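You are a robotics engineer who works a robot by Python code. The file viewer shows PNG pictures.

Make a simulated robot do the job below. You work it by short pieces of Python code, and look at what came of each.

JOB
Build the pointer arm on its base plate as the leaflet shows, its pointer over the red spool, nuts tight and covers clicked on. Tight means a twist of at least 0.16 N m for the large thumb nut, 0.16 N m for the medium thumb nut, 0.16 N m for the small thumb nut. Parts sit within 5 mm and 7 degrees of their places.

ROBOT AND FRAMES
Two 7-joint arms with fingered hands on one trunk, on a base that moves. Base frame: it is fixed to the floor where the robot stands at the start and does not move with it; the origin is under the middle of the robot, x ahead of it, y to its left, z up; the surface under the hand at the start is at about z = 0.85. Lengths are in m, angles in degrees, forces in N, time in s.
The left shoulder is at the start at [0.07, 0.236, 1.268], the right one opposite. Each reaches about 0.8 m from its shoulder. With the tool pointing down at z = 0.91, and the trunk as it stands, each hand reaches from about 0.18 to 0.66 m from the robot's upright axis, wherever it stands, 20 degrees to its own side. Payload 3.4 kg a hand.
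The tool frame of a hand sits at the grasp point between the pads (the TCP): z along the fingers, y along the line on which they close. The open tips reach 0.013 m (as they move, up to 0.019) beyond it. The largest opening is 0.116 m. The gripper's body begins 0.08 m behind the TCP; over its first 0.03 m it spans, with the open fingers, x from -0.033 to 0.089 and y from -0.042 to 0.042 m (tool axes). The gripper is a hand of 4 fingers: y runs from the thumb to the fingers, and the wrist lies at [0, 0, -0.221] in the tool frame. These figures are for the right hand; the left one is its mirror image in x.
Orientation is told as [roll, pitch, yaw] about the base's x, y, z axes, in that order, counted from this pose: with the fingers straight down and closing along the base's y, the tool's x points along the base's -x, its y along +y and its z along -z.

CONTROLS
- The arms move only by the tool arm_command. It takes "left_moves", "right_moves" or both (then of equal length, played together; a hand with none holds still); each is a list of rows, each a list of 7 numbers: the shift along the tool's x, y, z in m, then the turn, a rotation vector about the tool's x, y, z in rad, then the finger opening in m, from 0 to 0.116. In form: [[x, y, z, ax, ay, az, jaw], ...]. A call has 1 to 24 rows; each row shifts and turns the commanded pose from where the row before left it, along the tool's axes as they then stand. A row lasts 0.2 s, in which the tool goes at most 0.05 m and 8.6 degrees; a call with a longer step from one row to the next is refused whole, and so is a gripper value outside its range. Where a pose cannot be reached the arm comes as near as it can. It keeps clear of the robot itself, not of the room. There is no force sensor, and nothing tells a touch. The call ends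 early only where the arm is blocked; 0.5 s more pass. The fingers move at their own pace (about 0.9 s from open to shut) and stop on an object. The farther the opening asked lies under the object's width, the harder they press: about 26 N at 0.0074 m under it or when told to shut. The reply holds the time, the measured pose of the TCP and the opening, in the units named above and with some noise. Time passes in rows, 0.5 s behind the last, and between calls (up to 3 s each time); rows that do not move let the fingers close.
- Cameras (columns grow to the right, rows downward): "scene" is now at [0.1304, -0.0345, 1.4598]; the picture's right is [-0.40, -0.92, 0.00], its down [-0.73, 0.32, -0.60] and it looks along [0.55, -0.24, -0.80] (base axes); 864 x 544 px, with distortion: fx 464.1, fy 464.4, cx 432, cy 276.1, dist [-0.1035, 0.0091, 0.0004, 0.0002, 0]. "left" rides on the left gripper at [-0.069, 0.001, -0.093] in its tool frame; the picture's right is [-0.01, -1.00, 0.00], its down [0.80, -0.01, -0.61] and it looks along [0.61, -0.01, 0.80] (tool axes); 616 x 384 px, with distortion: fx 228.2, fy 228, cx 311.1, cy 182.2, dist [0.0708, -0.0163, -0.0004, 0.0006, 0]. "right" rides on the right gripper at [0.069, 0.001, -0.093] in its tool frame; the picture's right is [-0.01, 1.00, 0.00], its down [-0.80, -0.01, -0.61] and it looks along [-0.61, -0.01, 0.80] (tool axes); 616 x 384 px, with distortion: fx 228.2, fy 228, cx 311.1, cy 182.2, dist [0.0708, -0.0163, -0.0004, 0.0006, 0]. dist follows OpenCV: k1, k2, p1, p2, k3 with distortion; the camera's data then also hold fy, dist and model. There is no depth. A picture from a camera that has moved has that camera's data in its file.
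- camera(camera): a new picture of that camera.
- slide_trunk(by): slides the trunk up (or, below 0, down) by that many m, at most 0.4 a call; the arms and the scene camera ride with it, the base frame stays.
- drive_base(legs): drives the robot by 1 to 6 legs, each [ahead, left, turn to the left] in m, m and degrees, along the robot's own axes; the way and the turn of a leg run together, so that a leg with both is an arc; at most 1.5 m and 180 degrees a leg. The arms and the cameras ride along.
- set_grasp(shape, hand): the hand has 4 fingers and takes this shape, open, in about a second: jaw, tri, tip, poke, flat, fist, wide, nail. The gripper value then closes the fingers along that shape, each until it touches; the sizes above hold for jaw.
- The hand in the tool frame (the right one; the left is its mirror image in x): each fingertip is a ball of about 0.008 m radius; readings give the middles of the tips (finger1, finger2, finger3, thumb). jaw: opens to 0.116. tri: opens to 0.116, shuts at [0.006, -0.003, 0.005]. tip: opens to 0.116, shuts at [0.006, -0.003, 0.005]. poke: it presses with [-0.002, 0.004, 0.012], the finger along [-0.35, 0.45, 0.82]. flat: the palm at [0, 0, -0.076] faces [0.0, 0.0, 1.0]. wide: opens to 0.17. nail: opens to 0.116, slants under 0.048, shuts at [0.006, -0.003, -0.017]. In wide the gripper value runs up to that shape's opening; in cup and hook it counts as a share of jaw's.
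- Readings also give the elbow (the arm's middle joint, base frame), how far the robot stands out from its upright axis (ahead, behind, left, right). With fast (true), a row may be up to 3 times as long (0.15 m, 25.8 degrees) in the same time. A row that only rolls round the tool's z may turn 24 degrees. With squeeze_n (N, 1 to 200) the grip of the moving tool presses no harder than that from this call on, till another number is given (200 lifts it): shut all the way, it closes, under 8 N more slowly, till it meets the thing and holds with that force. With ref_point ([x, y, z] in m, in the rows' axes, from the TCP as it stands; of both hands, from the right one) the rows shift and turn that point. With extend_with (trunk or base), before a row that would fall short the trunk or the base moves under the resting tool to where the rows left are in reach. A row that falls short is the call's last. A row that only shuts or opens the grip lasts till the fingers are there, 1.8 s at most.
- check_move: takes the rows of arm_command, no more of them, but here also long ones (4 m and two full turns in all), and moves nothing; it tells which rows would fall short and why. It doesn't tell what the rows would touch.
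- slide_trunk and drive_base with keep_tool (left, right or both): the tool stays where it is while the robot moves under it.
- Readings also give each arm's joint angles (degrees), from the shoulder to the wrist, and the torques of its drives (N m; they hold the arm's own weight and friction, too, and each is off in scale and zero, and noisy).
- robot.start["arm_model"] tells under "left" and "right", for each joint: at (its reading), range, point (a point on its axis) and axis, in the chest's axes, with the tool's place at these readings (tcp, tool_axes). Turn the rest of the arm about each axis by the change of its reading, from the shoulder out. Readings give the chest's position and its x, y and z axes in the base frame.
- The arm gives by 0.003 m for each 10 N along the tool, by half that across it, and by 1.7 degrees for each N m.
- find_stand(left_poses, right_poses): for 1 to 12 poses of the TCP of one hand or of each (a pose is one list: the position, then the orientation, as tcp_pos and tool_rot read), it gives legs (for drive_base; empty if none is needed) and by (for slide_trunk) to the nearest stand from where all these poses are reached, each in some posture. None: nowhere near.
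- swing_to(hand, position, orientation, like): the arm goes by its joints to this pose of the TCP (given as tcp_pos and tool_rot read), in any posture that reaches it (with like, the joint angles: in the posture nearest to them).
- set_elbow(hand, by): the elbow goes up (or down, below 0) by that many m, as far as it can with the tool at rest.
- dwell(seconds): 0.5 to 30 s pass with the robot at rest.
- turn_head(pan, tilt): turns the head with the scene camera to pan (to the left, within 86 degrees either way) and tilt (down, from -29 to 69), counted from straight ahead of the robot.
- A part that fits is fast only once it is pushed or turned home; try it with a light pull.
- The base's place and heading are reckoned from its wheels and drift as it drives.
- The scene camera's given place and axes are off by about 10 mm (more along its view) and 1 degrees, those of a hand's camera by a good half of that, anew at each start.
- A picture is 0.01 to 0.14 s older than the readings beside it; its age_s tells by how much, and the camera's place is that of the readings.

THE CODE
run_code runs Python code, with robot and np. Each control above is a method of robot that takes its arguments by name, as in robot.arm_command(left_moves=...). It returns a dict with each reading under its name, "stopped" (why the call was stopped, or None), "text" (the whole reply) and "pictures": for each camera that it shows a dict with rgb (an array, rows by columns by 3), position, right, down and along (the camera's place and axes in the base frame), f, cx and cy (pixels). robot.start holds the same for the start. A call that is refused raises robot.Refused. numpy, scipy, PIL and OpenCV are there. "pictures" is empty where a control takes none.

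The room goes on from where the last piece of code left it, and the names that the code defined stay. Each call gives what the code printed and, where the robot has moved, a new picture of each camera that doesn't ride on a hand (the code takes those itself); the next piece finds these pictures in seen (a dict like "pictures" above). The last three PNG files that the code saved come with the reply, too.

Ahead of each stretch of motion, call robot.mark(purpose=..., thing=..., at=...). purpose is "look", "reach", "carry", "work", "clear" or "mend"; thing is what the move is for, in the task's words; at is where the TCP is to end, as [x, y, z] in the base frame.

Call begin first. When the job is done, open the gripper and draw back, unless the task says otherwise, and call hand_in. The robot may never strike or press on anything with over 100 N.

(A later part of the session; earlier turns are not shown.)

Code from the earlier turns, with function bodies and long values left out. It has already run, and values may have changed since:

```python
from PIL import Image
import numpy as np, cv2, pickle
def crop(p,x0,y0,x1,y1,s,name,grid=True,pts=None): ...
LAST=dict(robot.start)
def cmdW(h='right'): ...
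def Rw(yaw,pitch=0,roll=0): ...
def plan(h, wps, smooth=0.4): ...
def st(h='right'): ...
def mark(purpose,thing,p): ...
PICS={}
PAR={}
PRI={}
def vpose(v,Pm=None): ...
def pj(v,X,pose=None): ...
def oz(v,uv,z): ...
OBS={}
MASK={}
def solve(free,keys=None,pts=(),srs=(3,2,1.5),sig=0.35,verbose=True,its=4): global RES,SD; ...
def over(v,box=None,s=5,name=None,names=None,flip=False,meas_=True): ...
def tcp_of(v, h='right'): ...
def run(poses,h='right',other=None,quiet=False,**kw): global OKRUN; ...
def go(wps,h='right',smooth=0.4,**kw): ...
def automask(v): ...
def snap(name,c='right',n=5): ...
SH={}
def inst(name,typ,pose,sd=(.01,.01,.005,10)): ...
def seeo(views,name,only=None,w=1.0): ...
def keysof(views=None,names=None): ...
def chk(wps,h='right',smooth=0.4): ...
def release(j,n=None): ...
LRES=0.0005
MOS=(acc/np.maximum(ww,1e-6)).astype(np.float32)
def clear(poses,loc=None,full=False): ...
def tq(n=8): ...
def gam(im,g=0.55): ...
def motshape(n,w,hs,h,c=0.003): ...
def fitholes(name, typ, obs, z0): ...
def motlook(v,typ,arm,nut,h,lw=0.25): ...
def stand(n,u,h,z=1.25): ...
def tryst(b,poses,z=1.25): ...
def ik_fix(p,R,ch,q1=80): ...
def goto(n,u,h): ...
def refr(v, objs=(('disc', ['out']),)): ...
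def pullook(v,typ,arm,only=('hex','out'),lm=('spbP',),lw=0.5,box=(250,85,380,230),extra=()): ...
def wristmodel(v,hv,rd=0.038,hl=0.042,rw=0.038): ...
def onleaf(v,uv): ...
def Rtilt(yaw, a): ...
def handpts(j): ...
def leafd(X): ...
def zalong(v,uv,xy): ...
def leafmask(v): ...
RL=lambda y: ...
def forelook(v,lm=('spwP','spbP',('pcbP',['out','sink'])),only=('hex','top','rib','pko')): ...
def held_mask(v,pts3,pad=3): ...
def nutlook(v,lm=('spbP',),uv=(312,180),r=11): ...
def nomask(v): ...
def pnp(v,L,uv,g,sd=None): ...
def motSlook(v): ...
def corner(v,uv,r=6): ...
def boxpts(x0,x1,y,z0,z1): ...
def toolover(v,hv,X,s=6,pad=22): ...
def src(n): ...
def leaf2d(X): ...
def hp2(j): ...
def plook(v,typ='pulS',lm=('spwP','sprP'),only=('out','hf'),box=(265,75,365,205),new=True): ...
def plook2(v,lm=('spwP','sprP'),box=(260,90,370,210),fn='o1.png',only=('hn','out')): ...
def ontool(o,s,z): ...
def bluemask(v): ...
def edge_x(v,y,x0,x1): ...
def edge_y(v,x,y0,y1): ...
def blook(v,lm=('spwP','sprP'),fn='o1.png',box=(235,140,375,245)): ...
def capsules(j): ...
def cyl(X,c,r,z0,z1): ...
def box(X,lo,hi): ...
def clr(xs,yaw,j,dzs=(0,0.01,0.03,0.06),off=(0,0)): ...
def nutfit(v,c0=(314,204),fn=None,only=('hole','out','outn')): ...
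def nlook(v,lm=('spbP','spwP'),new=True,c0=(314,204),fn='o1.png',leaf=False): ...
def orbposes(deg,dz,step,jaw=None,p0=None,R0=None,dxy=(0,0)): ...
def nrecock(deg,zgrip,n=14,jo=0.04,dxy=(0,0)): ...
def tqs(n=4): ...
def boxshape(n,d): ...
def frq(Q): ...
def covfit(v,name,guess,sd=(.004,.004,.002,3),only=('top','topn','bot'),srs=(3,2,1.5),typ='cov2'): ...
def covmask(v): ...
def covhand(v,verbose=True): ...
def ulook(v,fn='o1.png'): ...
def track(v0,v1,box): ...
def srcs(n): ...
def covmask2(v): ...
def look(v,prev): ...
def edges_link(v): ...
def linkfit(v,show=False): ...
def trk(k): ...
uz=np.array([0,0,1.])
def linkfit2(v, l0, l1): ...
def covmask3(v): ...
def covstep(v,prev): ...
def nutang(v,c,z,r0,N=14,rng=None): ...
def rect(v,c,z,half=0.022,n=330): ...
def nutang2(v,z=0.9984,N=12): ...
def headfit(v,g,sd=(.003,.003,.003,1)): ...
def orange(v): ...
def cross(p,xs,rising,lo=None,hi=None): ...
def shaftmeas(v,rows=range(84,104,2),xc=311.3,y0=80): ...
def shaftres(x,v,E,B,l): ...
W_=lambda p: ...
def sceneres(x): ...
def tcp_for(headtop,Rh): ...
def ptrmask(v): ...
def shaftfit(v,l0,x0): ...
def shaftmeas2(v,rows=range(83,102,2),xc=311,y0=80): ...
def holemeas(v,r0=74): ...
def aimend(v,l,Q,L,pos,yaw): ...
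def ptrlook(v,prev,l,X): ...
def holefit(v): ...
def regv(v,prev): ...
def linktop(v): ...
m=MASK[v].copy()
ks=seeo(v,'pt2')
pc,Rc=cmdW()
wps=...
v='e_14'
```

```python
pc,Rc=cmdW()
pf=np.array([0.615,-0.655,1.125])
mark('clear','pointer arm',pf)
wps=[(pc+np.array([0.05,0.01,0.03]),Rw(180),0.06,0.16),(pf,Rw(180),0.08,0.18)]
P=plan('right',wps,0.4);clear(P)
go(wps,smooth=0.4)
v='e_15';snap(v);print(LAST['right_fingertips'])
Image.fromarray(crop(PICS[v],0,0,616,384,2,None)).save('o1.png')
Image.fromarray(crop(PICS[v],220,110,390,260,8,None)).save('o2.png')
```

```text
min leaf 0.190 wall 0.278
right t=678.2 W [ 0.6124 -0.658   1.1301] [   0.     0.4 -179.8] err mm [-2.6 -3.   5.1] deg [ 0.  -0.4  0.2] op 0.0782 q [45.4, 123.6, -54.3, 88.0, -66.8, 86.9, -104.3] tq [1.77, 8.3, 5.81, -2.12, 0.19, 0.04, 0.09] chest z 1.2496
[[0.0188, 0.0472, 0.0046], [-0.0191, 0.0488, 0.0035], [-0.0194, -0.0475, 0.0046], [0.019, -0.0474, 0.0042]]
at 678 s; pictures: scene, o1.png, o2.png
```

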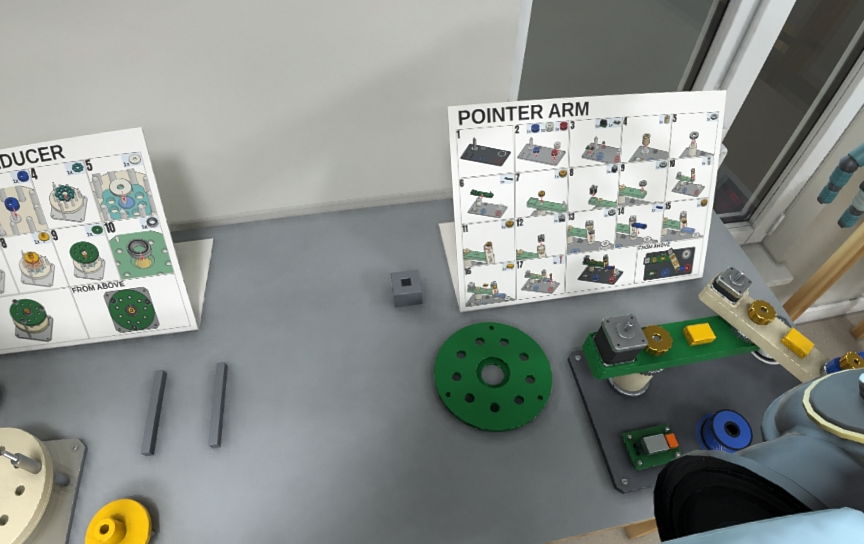

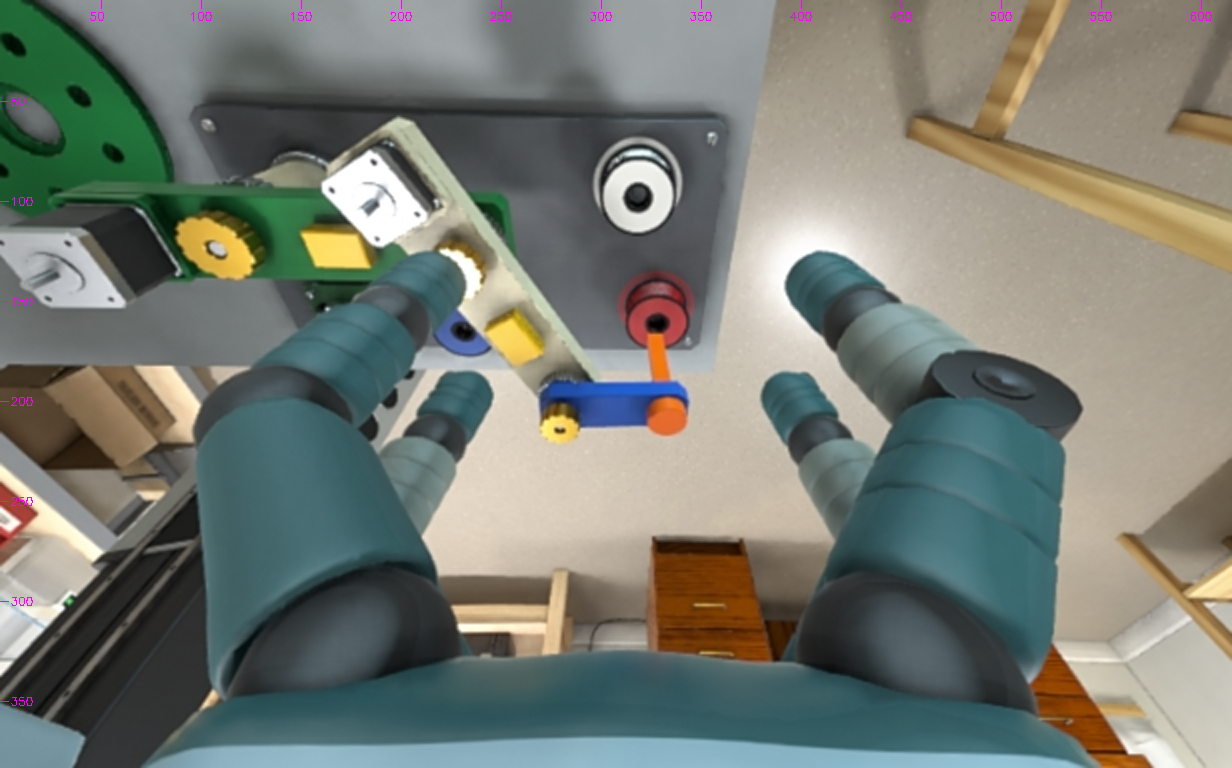

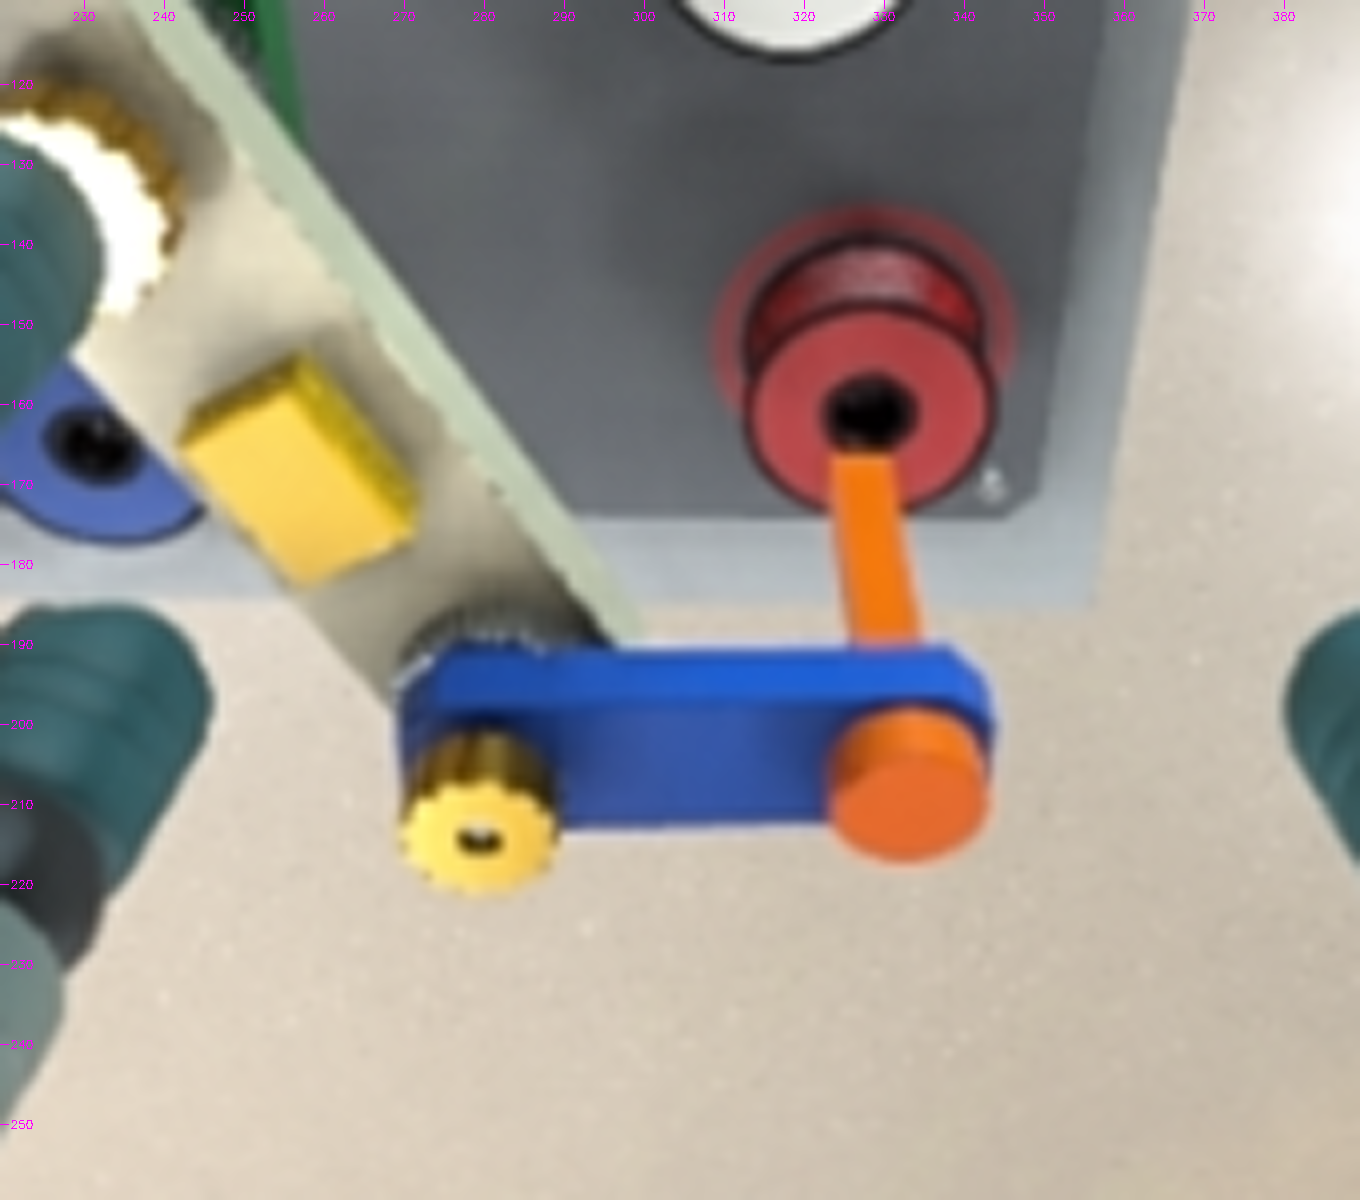

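```python
def reg(v,prev,polys,objs):
    PRI['v_'+v]=(PAR['v_'+prev].copy(),np.array([.003]*6));PAR['v_'+v]=PAR['v_'+prev].copy()
    for k in keysof([v]):del OBS[k]
    automask(v);base=MASK[v].copy();m=base.astype(np.uint8)
    for p in polys:cv2.fillPoly(m,[np.array(p)],1)
    MASK[v]=m>0
    for o in objs:seeo(v,*o)
    solve(['v_'+v],keys=keysof([v]),srs=(4,2,1.5),verbose=False);print(v,(PAR['v_'+v]*1000).round(1),(SD['v_'+v]*1000).round(1),{k[1]:round(float(np.median(np.abs(x))),2) for k,x in RES.items() if len(x)>8});MASK[v]=base
reg('e_14','e_13',[[[195,102],[300,102],[300,89],[318,89],[335,110],[335,150],[195,150]],[[105,0],[200,120],[260,105],[185,0]]],[('spbP',),('sprP',),('pcbP',['out'])])
reg('e_15','e_14',[[[321,164],[334,164],[338,190],[322,190]],[[215,140],[270,205],[300,190],[250,120]]],[('spbP',),('sprP',),('spwP',)])
for k in keysof(None,['pt2','b3']):del OBS[k]
for v in ['e_13','e_14','e_15']:automask(v)
m=MASK['e_13'].copy();m[90:175,280:346]=False;MASK['e_13']=m
inst('pt2','ptr',[0.4745,-0.6866,1.010,0],(.003,.003,.005,1));ks=seeo(['e_13','e_14','e_15'],'pt2');solve(['o_pt2'],keys=ks,srs=(3,2,1.5))
def tri(obs):
    A=np.zeros((3,3));b=np.zeros(3)
    for v,q in obs:
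        o=vpose(v)[0];d=oz(v,q,0.9)-o;d/=np.linalg.norm(d);M=np.eye(3)-np.outer(d,d);A+=M;b+=M@o
    X=np.linalg.solve(A,b);return X.round(4),[np.round(pj(v,X)[0]-q,1) for v,q in obs]
print('nutS top',tri([('e_13',(160,137)),('e_14',(215.6,135.7)),('e_15',(279.5,214.3))]))
print('link near top corner, hole end',tri([('e_13',(331.5,94.5)),('e_14',(322.3,110.2)),('e_15',(338.7,197))]))
print('link near bottom corner, hole end',tri([('e_13',(329.5,86.3)),('e_14',(321,103.7)),('e_15',(338,190))]))
print('link near top corner, post end',tri([('e_13',(147.3,92.3)),('e_14',(209.5,110)),('e_15',(274,198))]))
print('shaft end near edge',tri([('e_13',(307.8,76.5)),('e_14',(308,91.8)),('e_15',(327.3,166))]))
print('spool',PAR['o_sprP'][:3])
Image.fromarray(over('e_15',[220,110,390,260],8,None,['pt2.top','pt2.low','sprP.lab','b3.top'])).save('p1.png')
```

```text
e_14 [ 0.  -3.5 -0.7  7.5  2.7 -0.7] [0.8 0.5 0.5 1.5 2.7 0.7] {'spbP.lab': 0.09, 'spbP.hub': 0.13, 'sprP.lab': 0.07, 'sprP.hub': 0.04, 'pcbP.out': 0.39}
e_15 [ 1.  -5.3 -0.7 10.2  4.1  1. ] [0.8 0.8 0.8 2.  2.6 1.1] {'spbP.lab': 0.23, 'spbP.hub': 0.28, 'sprP.lab': 0.15, 'sprP.hub': 0.21, 'spwP.lab': 0.16, 'spwP.hub': 0.13}
med|r| {'e_13': 0.22, 'e_14': 0.21, 'e_15': 0.26}
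o_pt2 [ 0.4745 -0.6865  1.0089  0.0008] sd [0.0001 0.     0.0002 1.    ]
nutS top (array([ 0.4752, -0.6172,  1.0182]), [array([-2.8, -0.6]), array([1.5, 1. ]), array([-0. , -0.4])])
link near top corner, hole end (array([ 0.4884, -0.6937,  0.9986]), [array([-0.2,  0.1]), array([ 0.6, -0.2]), array([-0.3,  0. ])])
link near bottom corner, hole end (array([ 0.4893, -0.6936,  0.9851]), [array([-0.3, -0.1]), array([ 0.9, -0. ]), array([-0.4,  0. ])])
link near top corner, post end (array([ 0.4891, -0.6097,  1.0023]), [array([-0.7,  0.8]), array([-0.5,  0.1]), array([ 0.5, -0.3])])
shaft end near edge (array([ 0.4815, -0.6824,  0.9133]), [array([ 0.4, -0.2]), array([0.1, 0. ]), array([-0.3,  0. ])])
spool [ 0.4748 -0.6855  0.8884]
at 678 s; pictures: p1.png
```

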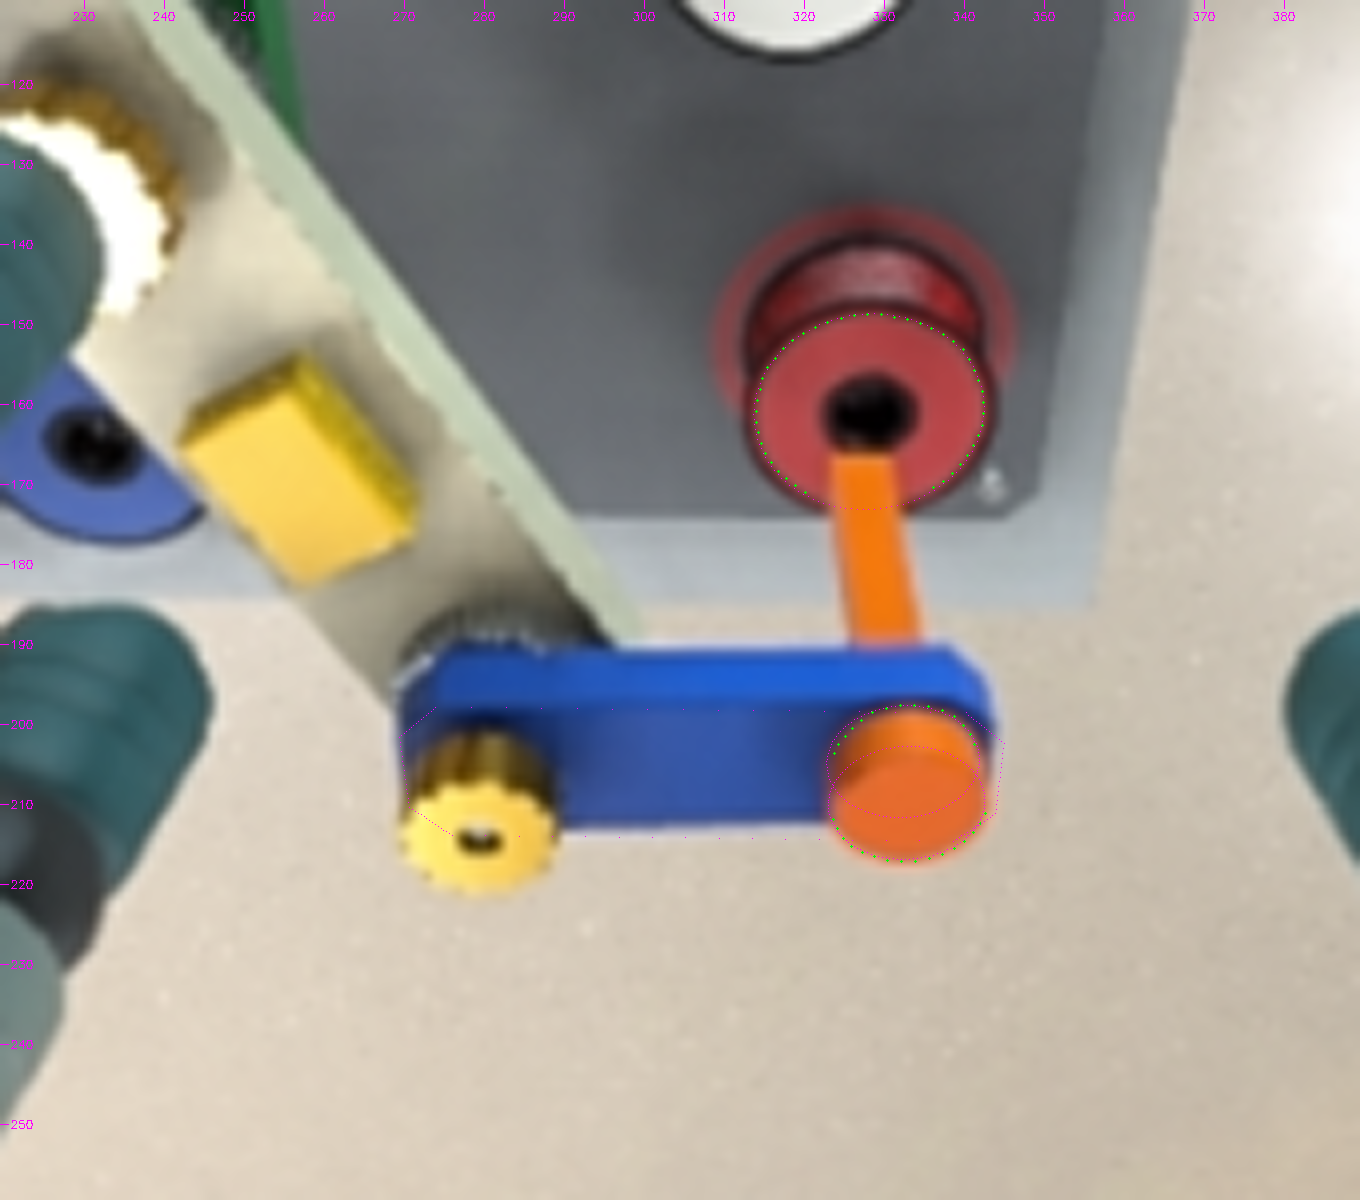

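```python
print('nut bottom near edge',tri([('e_13',(165,100)),('e_14',(219.5,114.5)),('e_15',(280,201))]))
print([k for k in PICS][:70])
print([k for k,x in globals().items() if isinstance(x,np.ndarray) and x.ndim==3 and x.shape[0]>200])
import glob,os
print(sorted(glob.glob('*.png'),key=os.path.getmtime)[:60])
print(srcs('seeleaf')[:1500])
```

```text
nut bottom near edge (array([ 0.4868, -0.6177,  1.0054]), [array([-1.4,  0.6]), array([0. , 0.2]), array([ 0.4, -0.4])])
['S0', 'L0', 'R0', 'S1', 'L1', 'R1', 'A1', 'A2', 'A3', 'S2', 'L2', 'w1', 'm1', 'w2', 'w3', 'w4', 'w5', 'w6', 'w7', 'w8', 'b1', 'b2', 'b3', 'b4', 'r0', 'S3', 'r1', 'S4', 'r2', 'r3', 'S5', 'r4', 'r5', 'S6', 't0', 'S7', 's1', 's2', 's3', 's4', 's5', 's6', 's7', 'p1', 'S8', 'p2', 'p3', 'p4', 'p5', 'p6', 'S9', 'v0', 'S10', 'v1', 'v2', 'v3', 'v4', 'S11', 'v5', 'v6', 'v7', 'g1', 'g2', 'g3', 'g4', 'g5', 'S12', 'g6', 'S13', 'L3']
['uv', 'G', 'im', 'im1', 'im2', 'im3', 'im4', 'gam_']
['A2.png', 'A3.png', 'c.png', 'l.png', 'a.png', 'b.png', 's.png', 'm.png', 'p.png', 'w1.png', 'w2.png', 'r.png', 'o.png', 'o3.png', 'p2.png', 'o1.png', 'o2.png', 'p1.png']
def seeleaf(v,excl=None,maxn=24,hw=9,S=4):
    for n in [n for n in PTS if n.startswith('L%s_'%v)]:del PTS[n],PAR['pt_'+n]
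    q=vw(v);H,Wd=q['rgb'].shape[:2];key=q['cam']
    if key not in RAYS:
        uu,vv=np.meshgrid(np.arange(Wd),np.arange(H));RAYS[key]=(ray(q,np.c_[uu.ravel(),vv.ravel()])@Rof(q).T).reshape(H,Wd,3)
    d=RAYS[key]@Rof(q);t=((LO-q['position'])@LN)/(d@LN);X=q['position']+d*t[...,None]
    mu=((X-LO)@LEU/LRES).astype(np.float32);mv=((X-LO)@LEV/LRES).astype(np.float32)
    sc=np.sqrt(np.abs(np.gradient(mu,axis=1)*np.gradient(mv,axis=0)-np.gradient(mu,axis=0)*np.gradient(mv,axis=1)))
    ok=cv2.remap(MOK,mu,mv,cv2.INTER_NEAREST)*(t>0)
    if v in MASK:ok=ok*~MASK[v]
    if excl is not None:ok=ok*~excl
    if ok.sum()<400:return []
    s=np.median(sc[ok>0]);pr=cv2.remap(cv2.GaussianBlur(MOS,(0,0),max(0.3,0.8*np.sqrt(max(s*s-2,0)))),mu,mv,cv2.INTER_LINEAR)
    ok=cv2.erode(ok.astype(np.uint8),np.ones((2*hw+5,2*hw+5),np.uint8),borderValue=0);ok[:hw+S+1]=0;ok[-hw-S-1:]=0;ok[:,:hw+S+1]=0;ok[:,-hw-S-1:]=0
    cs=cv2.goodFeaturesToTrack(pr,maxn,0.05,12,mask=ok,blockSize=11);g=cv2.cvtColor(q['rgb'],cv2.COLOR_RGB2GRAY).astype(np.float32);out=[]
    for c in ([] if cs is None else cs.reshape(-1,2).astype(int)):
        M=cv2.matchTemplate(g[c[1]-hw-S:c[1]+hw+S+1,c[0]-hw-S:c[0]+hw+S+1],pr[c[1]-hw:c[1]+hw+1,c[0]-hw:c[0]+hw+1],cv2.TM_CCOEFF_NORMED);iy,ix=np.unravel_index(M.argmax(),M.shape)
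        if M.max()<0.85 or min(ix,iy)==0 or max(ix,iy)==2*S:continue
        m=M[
at 678 s; pictures: none, as the robot has not moved
```

```python
print(MOS.shape,LRES)
M8=np.clip(MOS,0,255).astype(np.uint8);s=1500/max(M8.shape)
Image.fromarray(cv2.resize(M8,None,fx=s,fy=s,interpolation=cv2.INTER_CUBIC)).save('o1.png')
Image.fromarray(np.hstack([crop(PICS['S67'],455,235,715,315,6,None)])).save('o2.png')
Image.fromarray(crop(PICS['e_15'],0,30,380,240,4,None)).save('o3.png')
```

```text
(600, 850) 0.0005
at 678 s; pictures: o1.png, o2.png, o3.png
```

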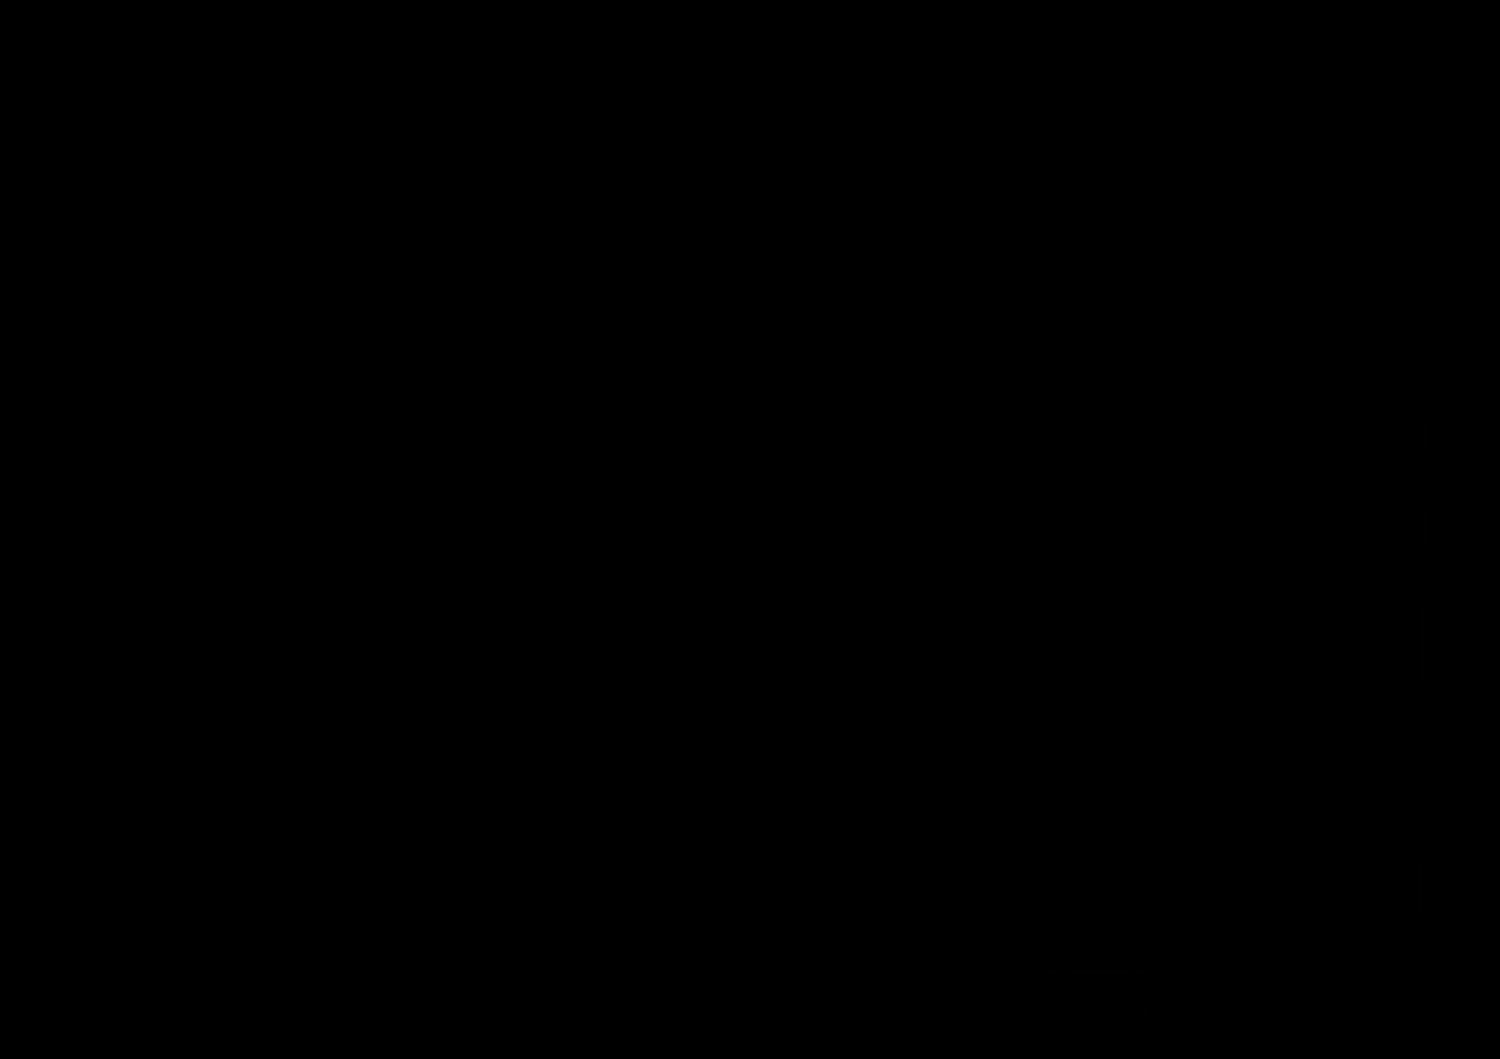

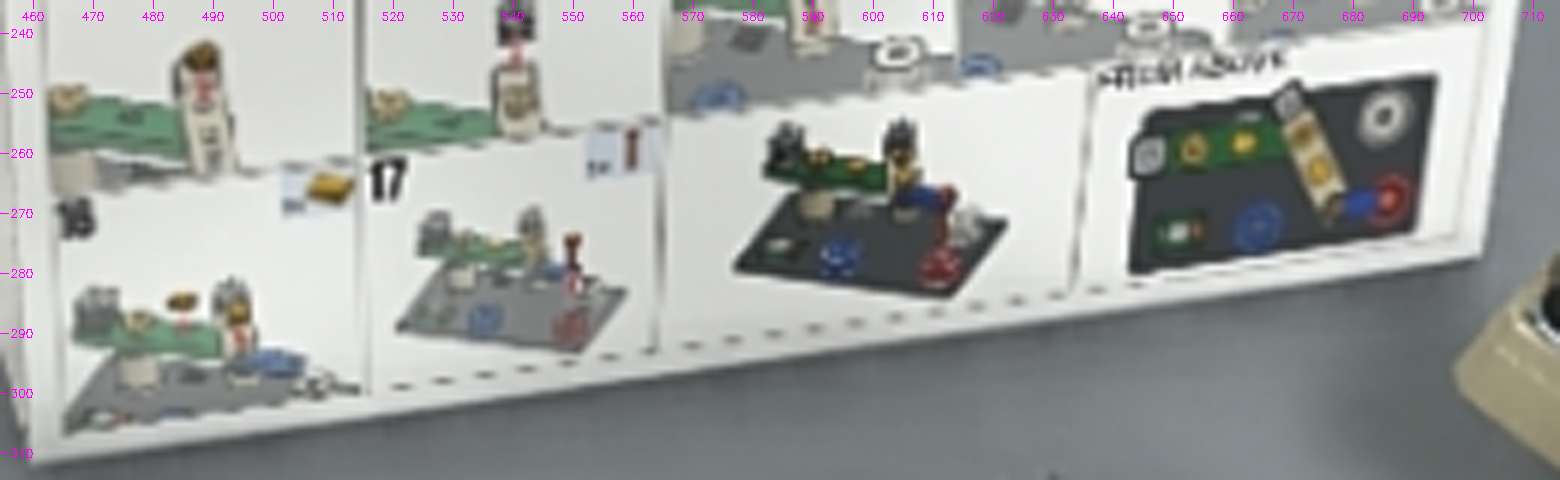

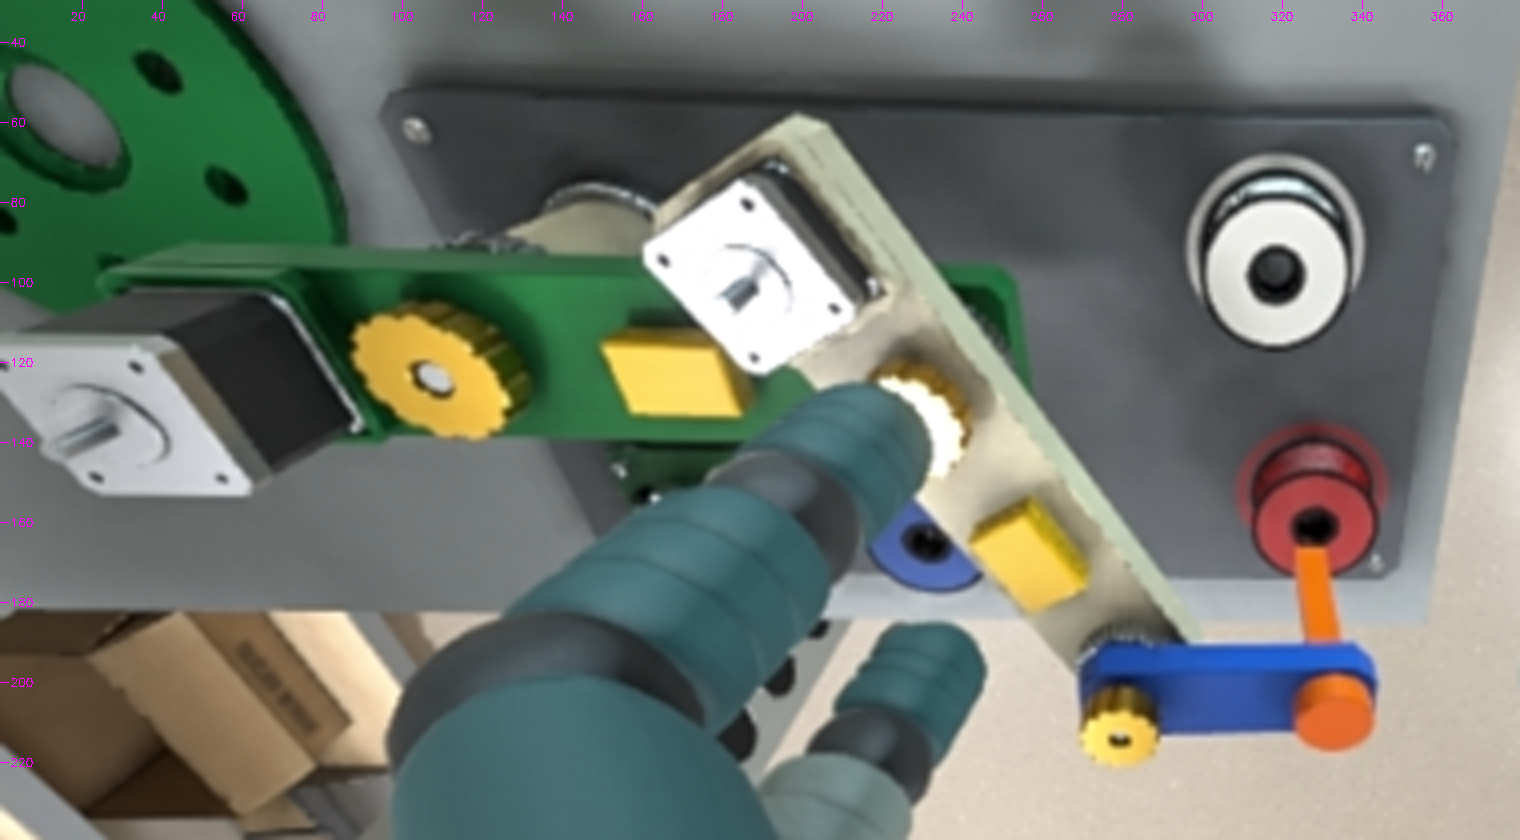

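```python
print(PAR['d_nutS'],SH['nutS'].keys(),PAR['d_nutM'],PAR['o_n2'],PAR['o_n3'],PAR['o_nutM'])
for k in keysof(None,['n4']):del OBS[k]
inst('n4','nutS',[0.4755,-0.617,1.0185,0],(.003,.003,.003,1))
for v in ['e_13','e_15']:automask(v)
names=['n4.'+c for c in SH['nutS']]
Image.fromarray(np.hstack([over('e_13',[120,80,215,175],7,None,names,meas_=False),over('e_15',[260,186,298,224],17.5,None,names,meas_=False) if False else cv2.resize(over('e_15',[260,186,298,224],17,None,names,meas_=False),(665,665))])).save('p1.png')
Image.fromarray(np.hstack([gam(crop(PICS[k],280,b,350,b+90,8,None)) for k,b in [('d_16',180),('d_9',195),('d_30',200)]])).save('p2.png')
```

```text
[0.0031 0.0126 0.013 ] dict_keys(['hole', 'out', 'outn', 'foot']) [0.0043 0.0154 0.0135] [ 0.572   0.2858  0.8623 -0.    ] [ 0.5724  0.2853  0.8644 -0.    ] [ 0.5489  0.0563  0.8639 -0.    ]
at 678 s; pictures: p1.png, p2.png
```

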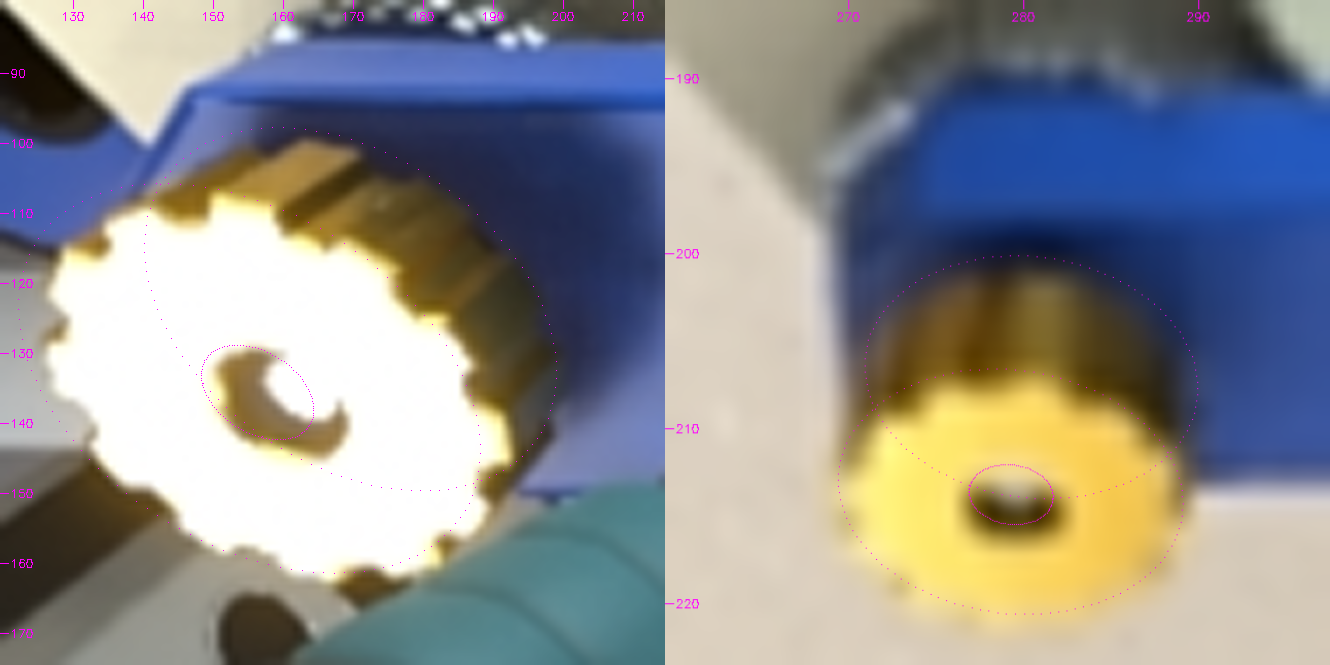

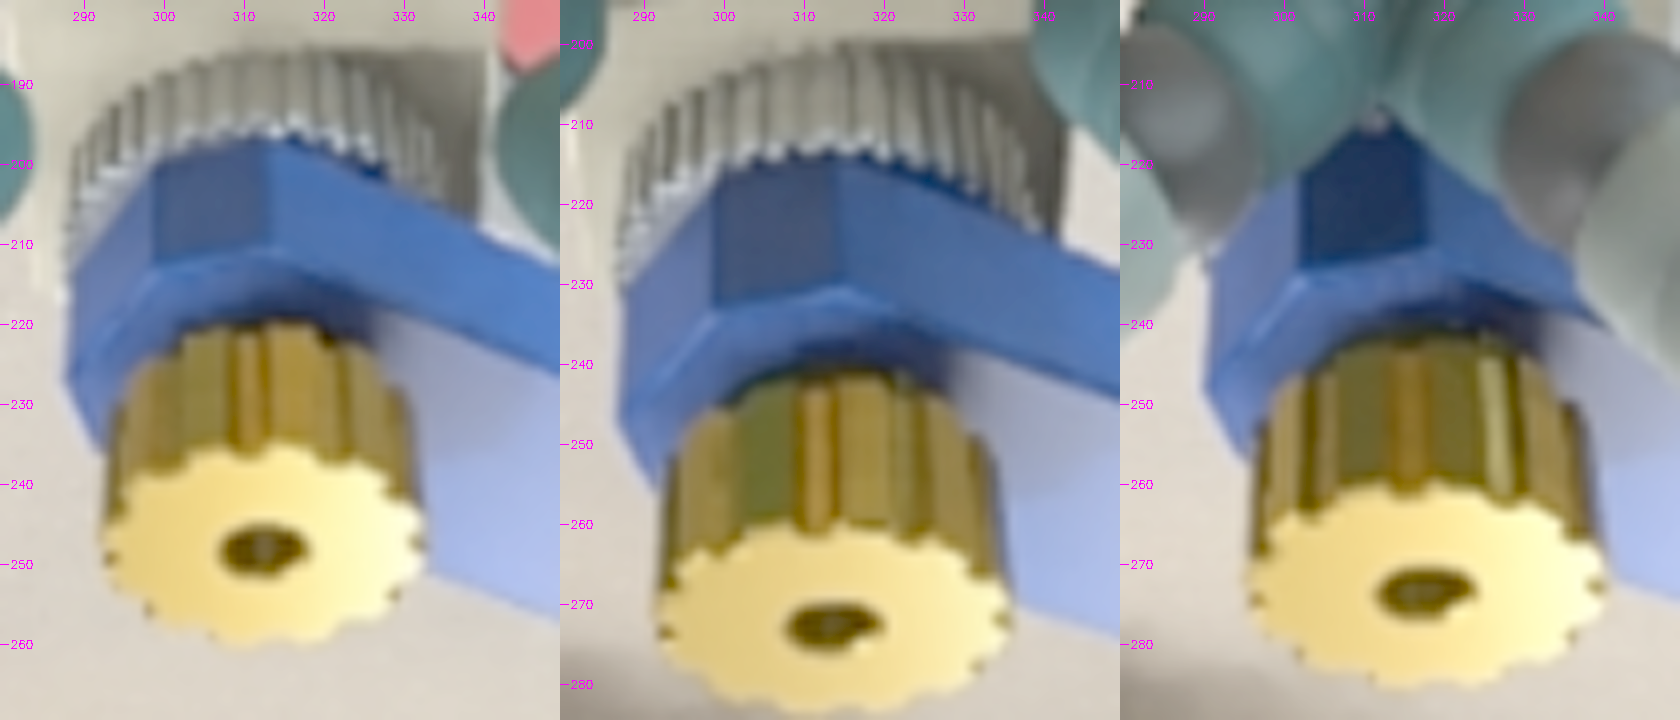

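Request:
hand_in()

```text
Handed in.
```

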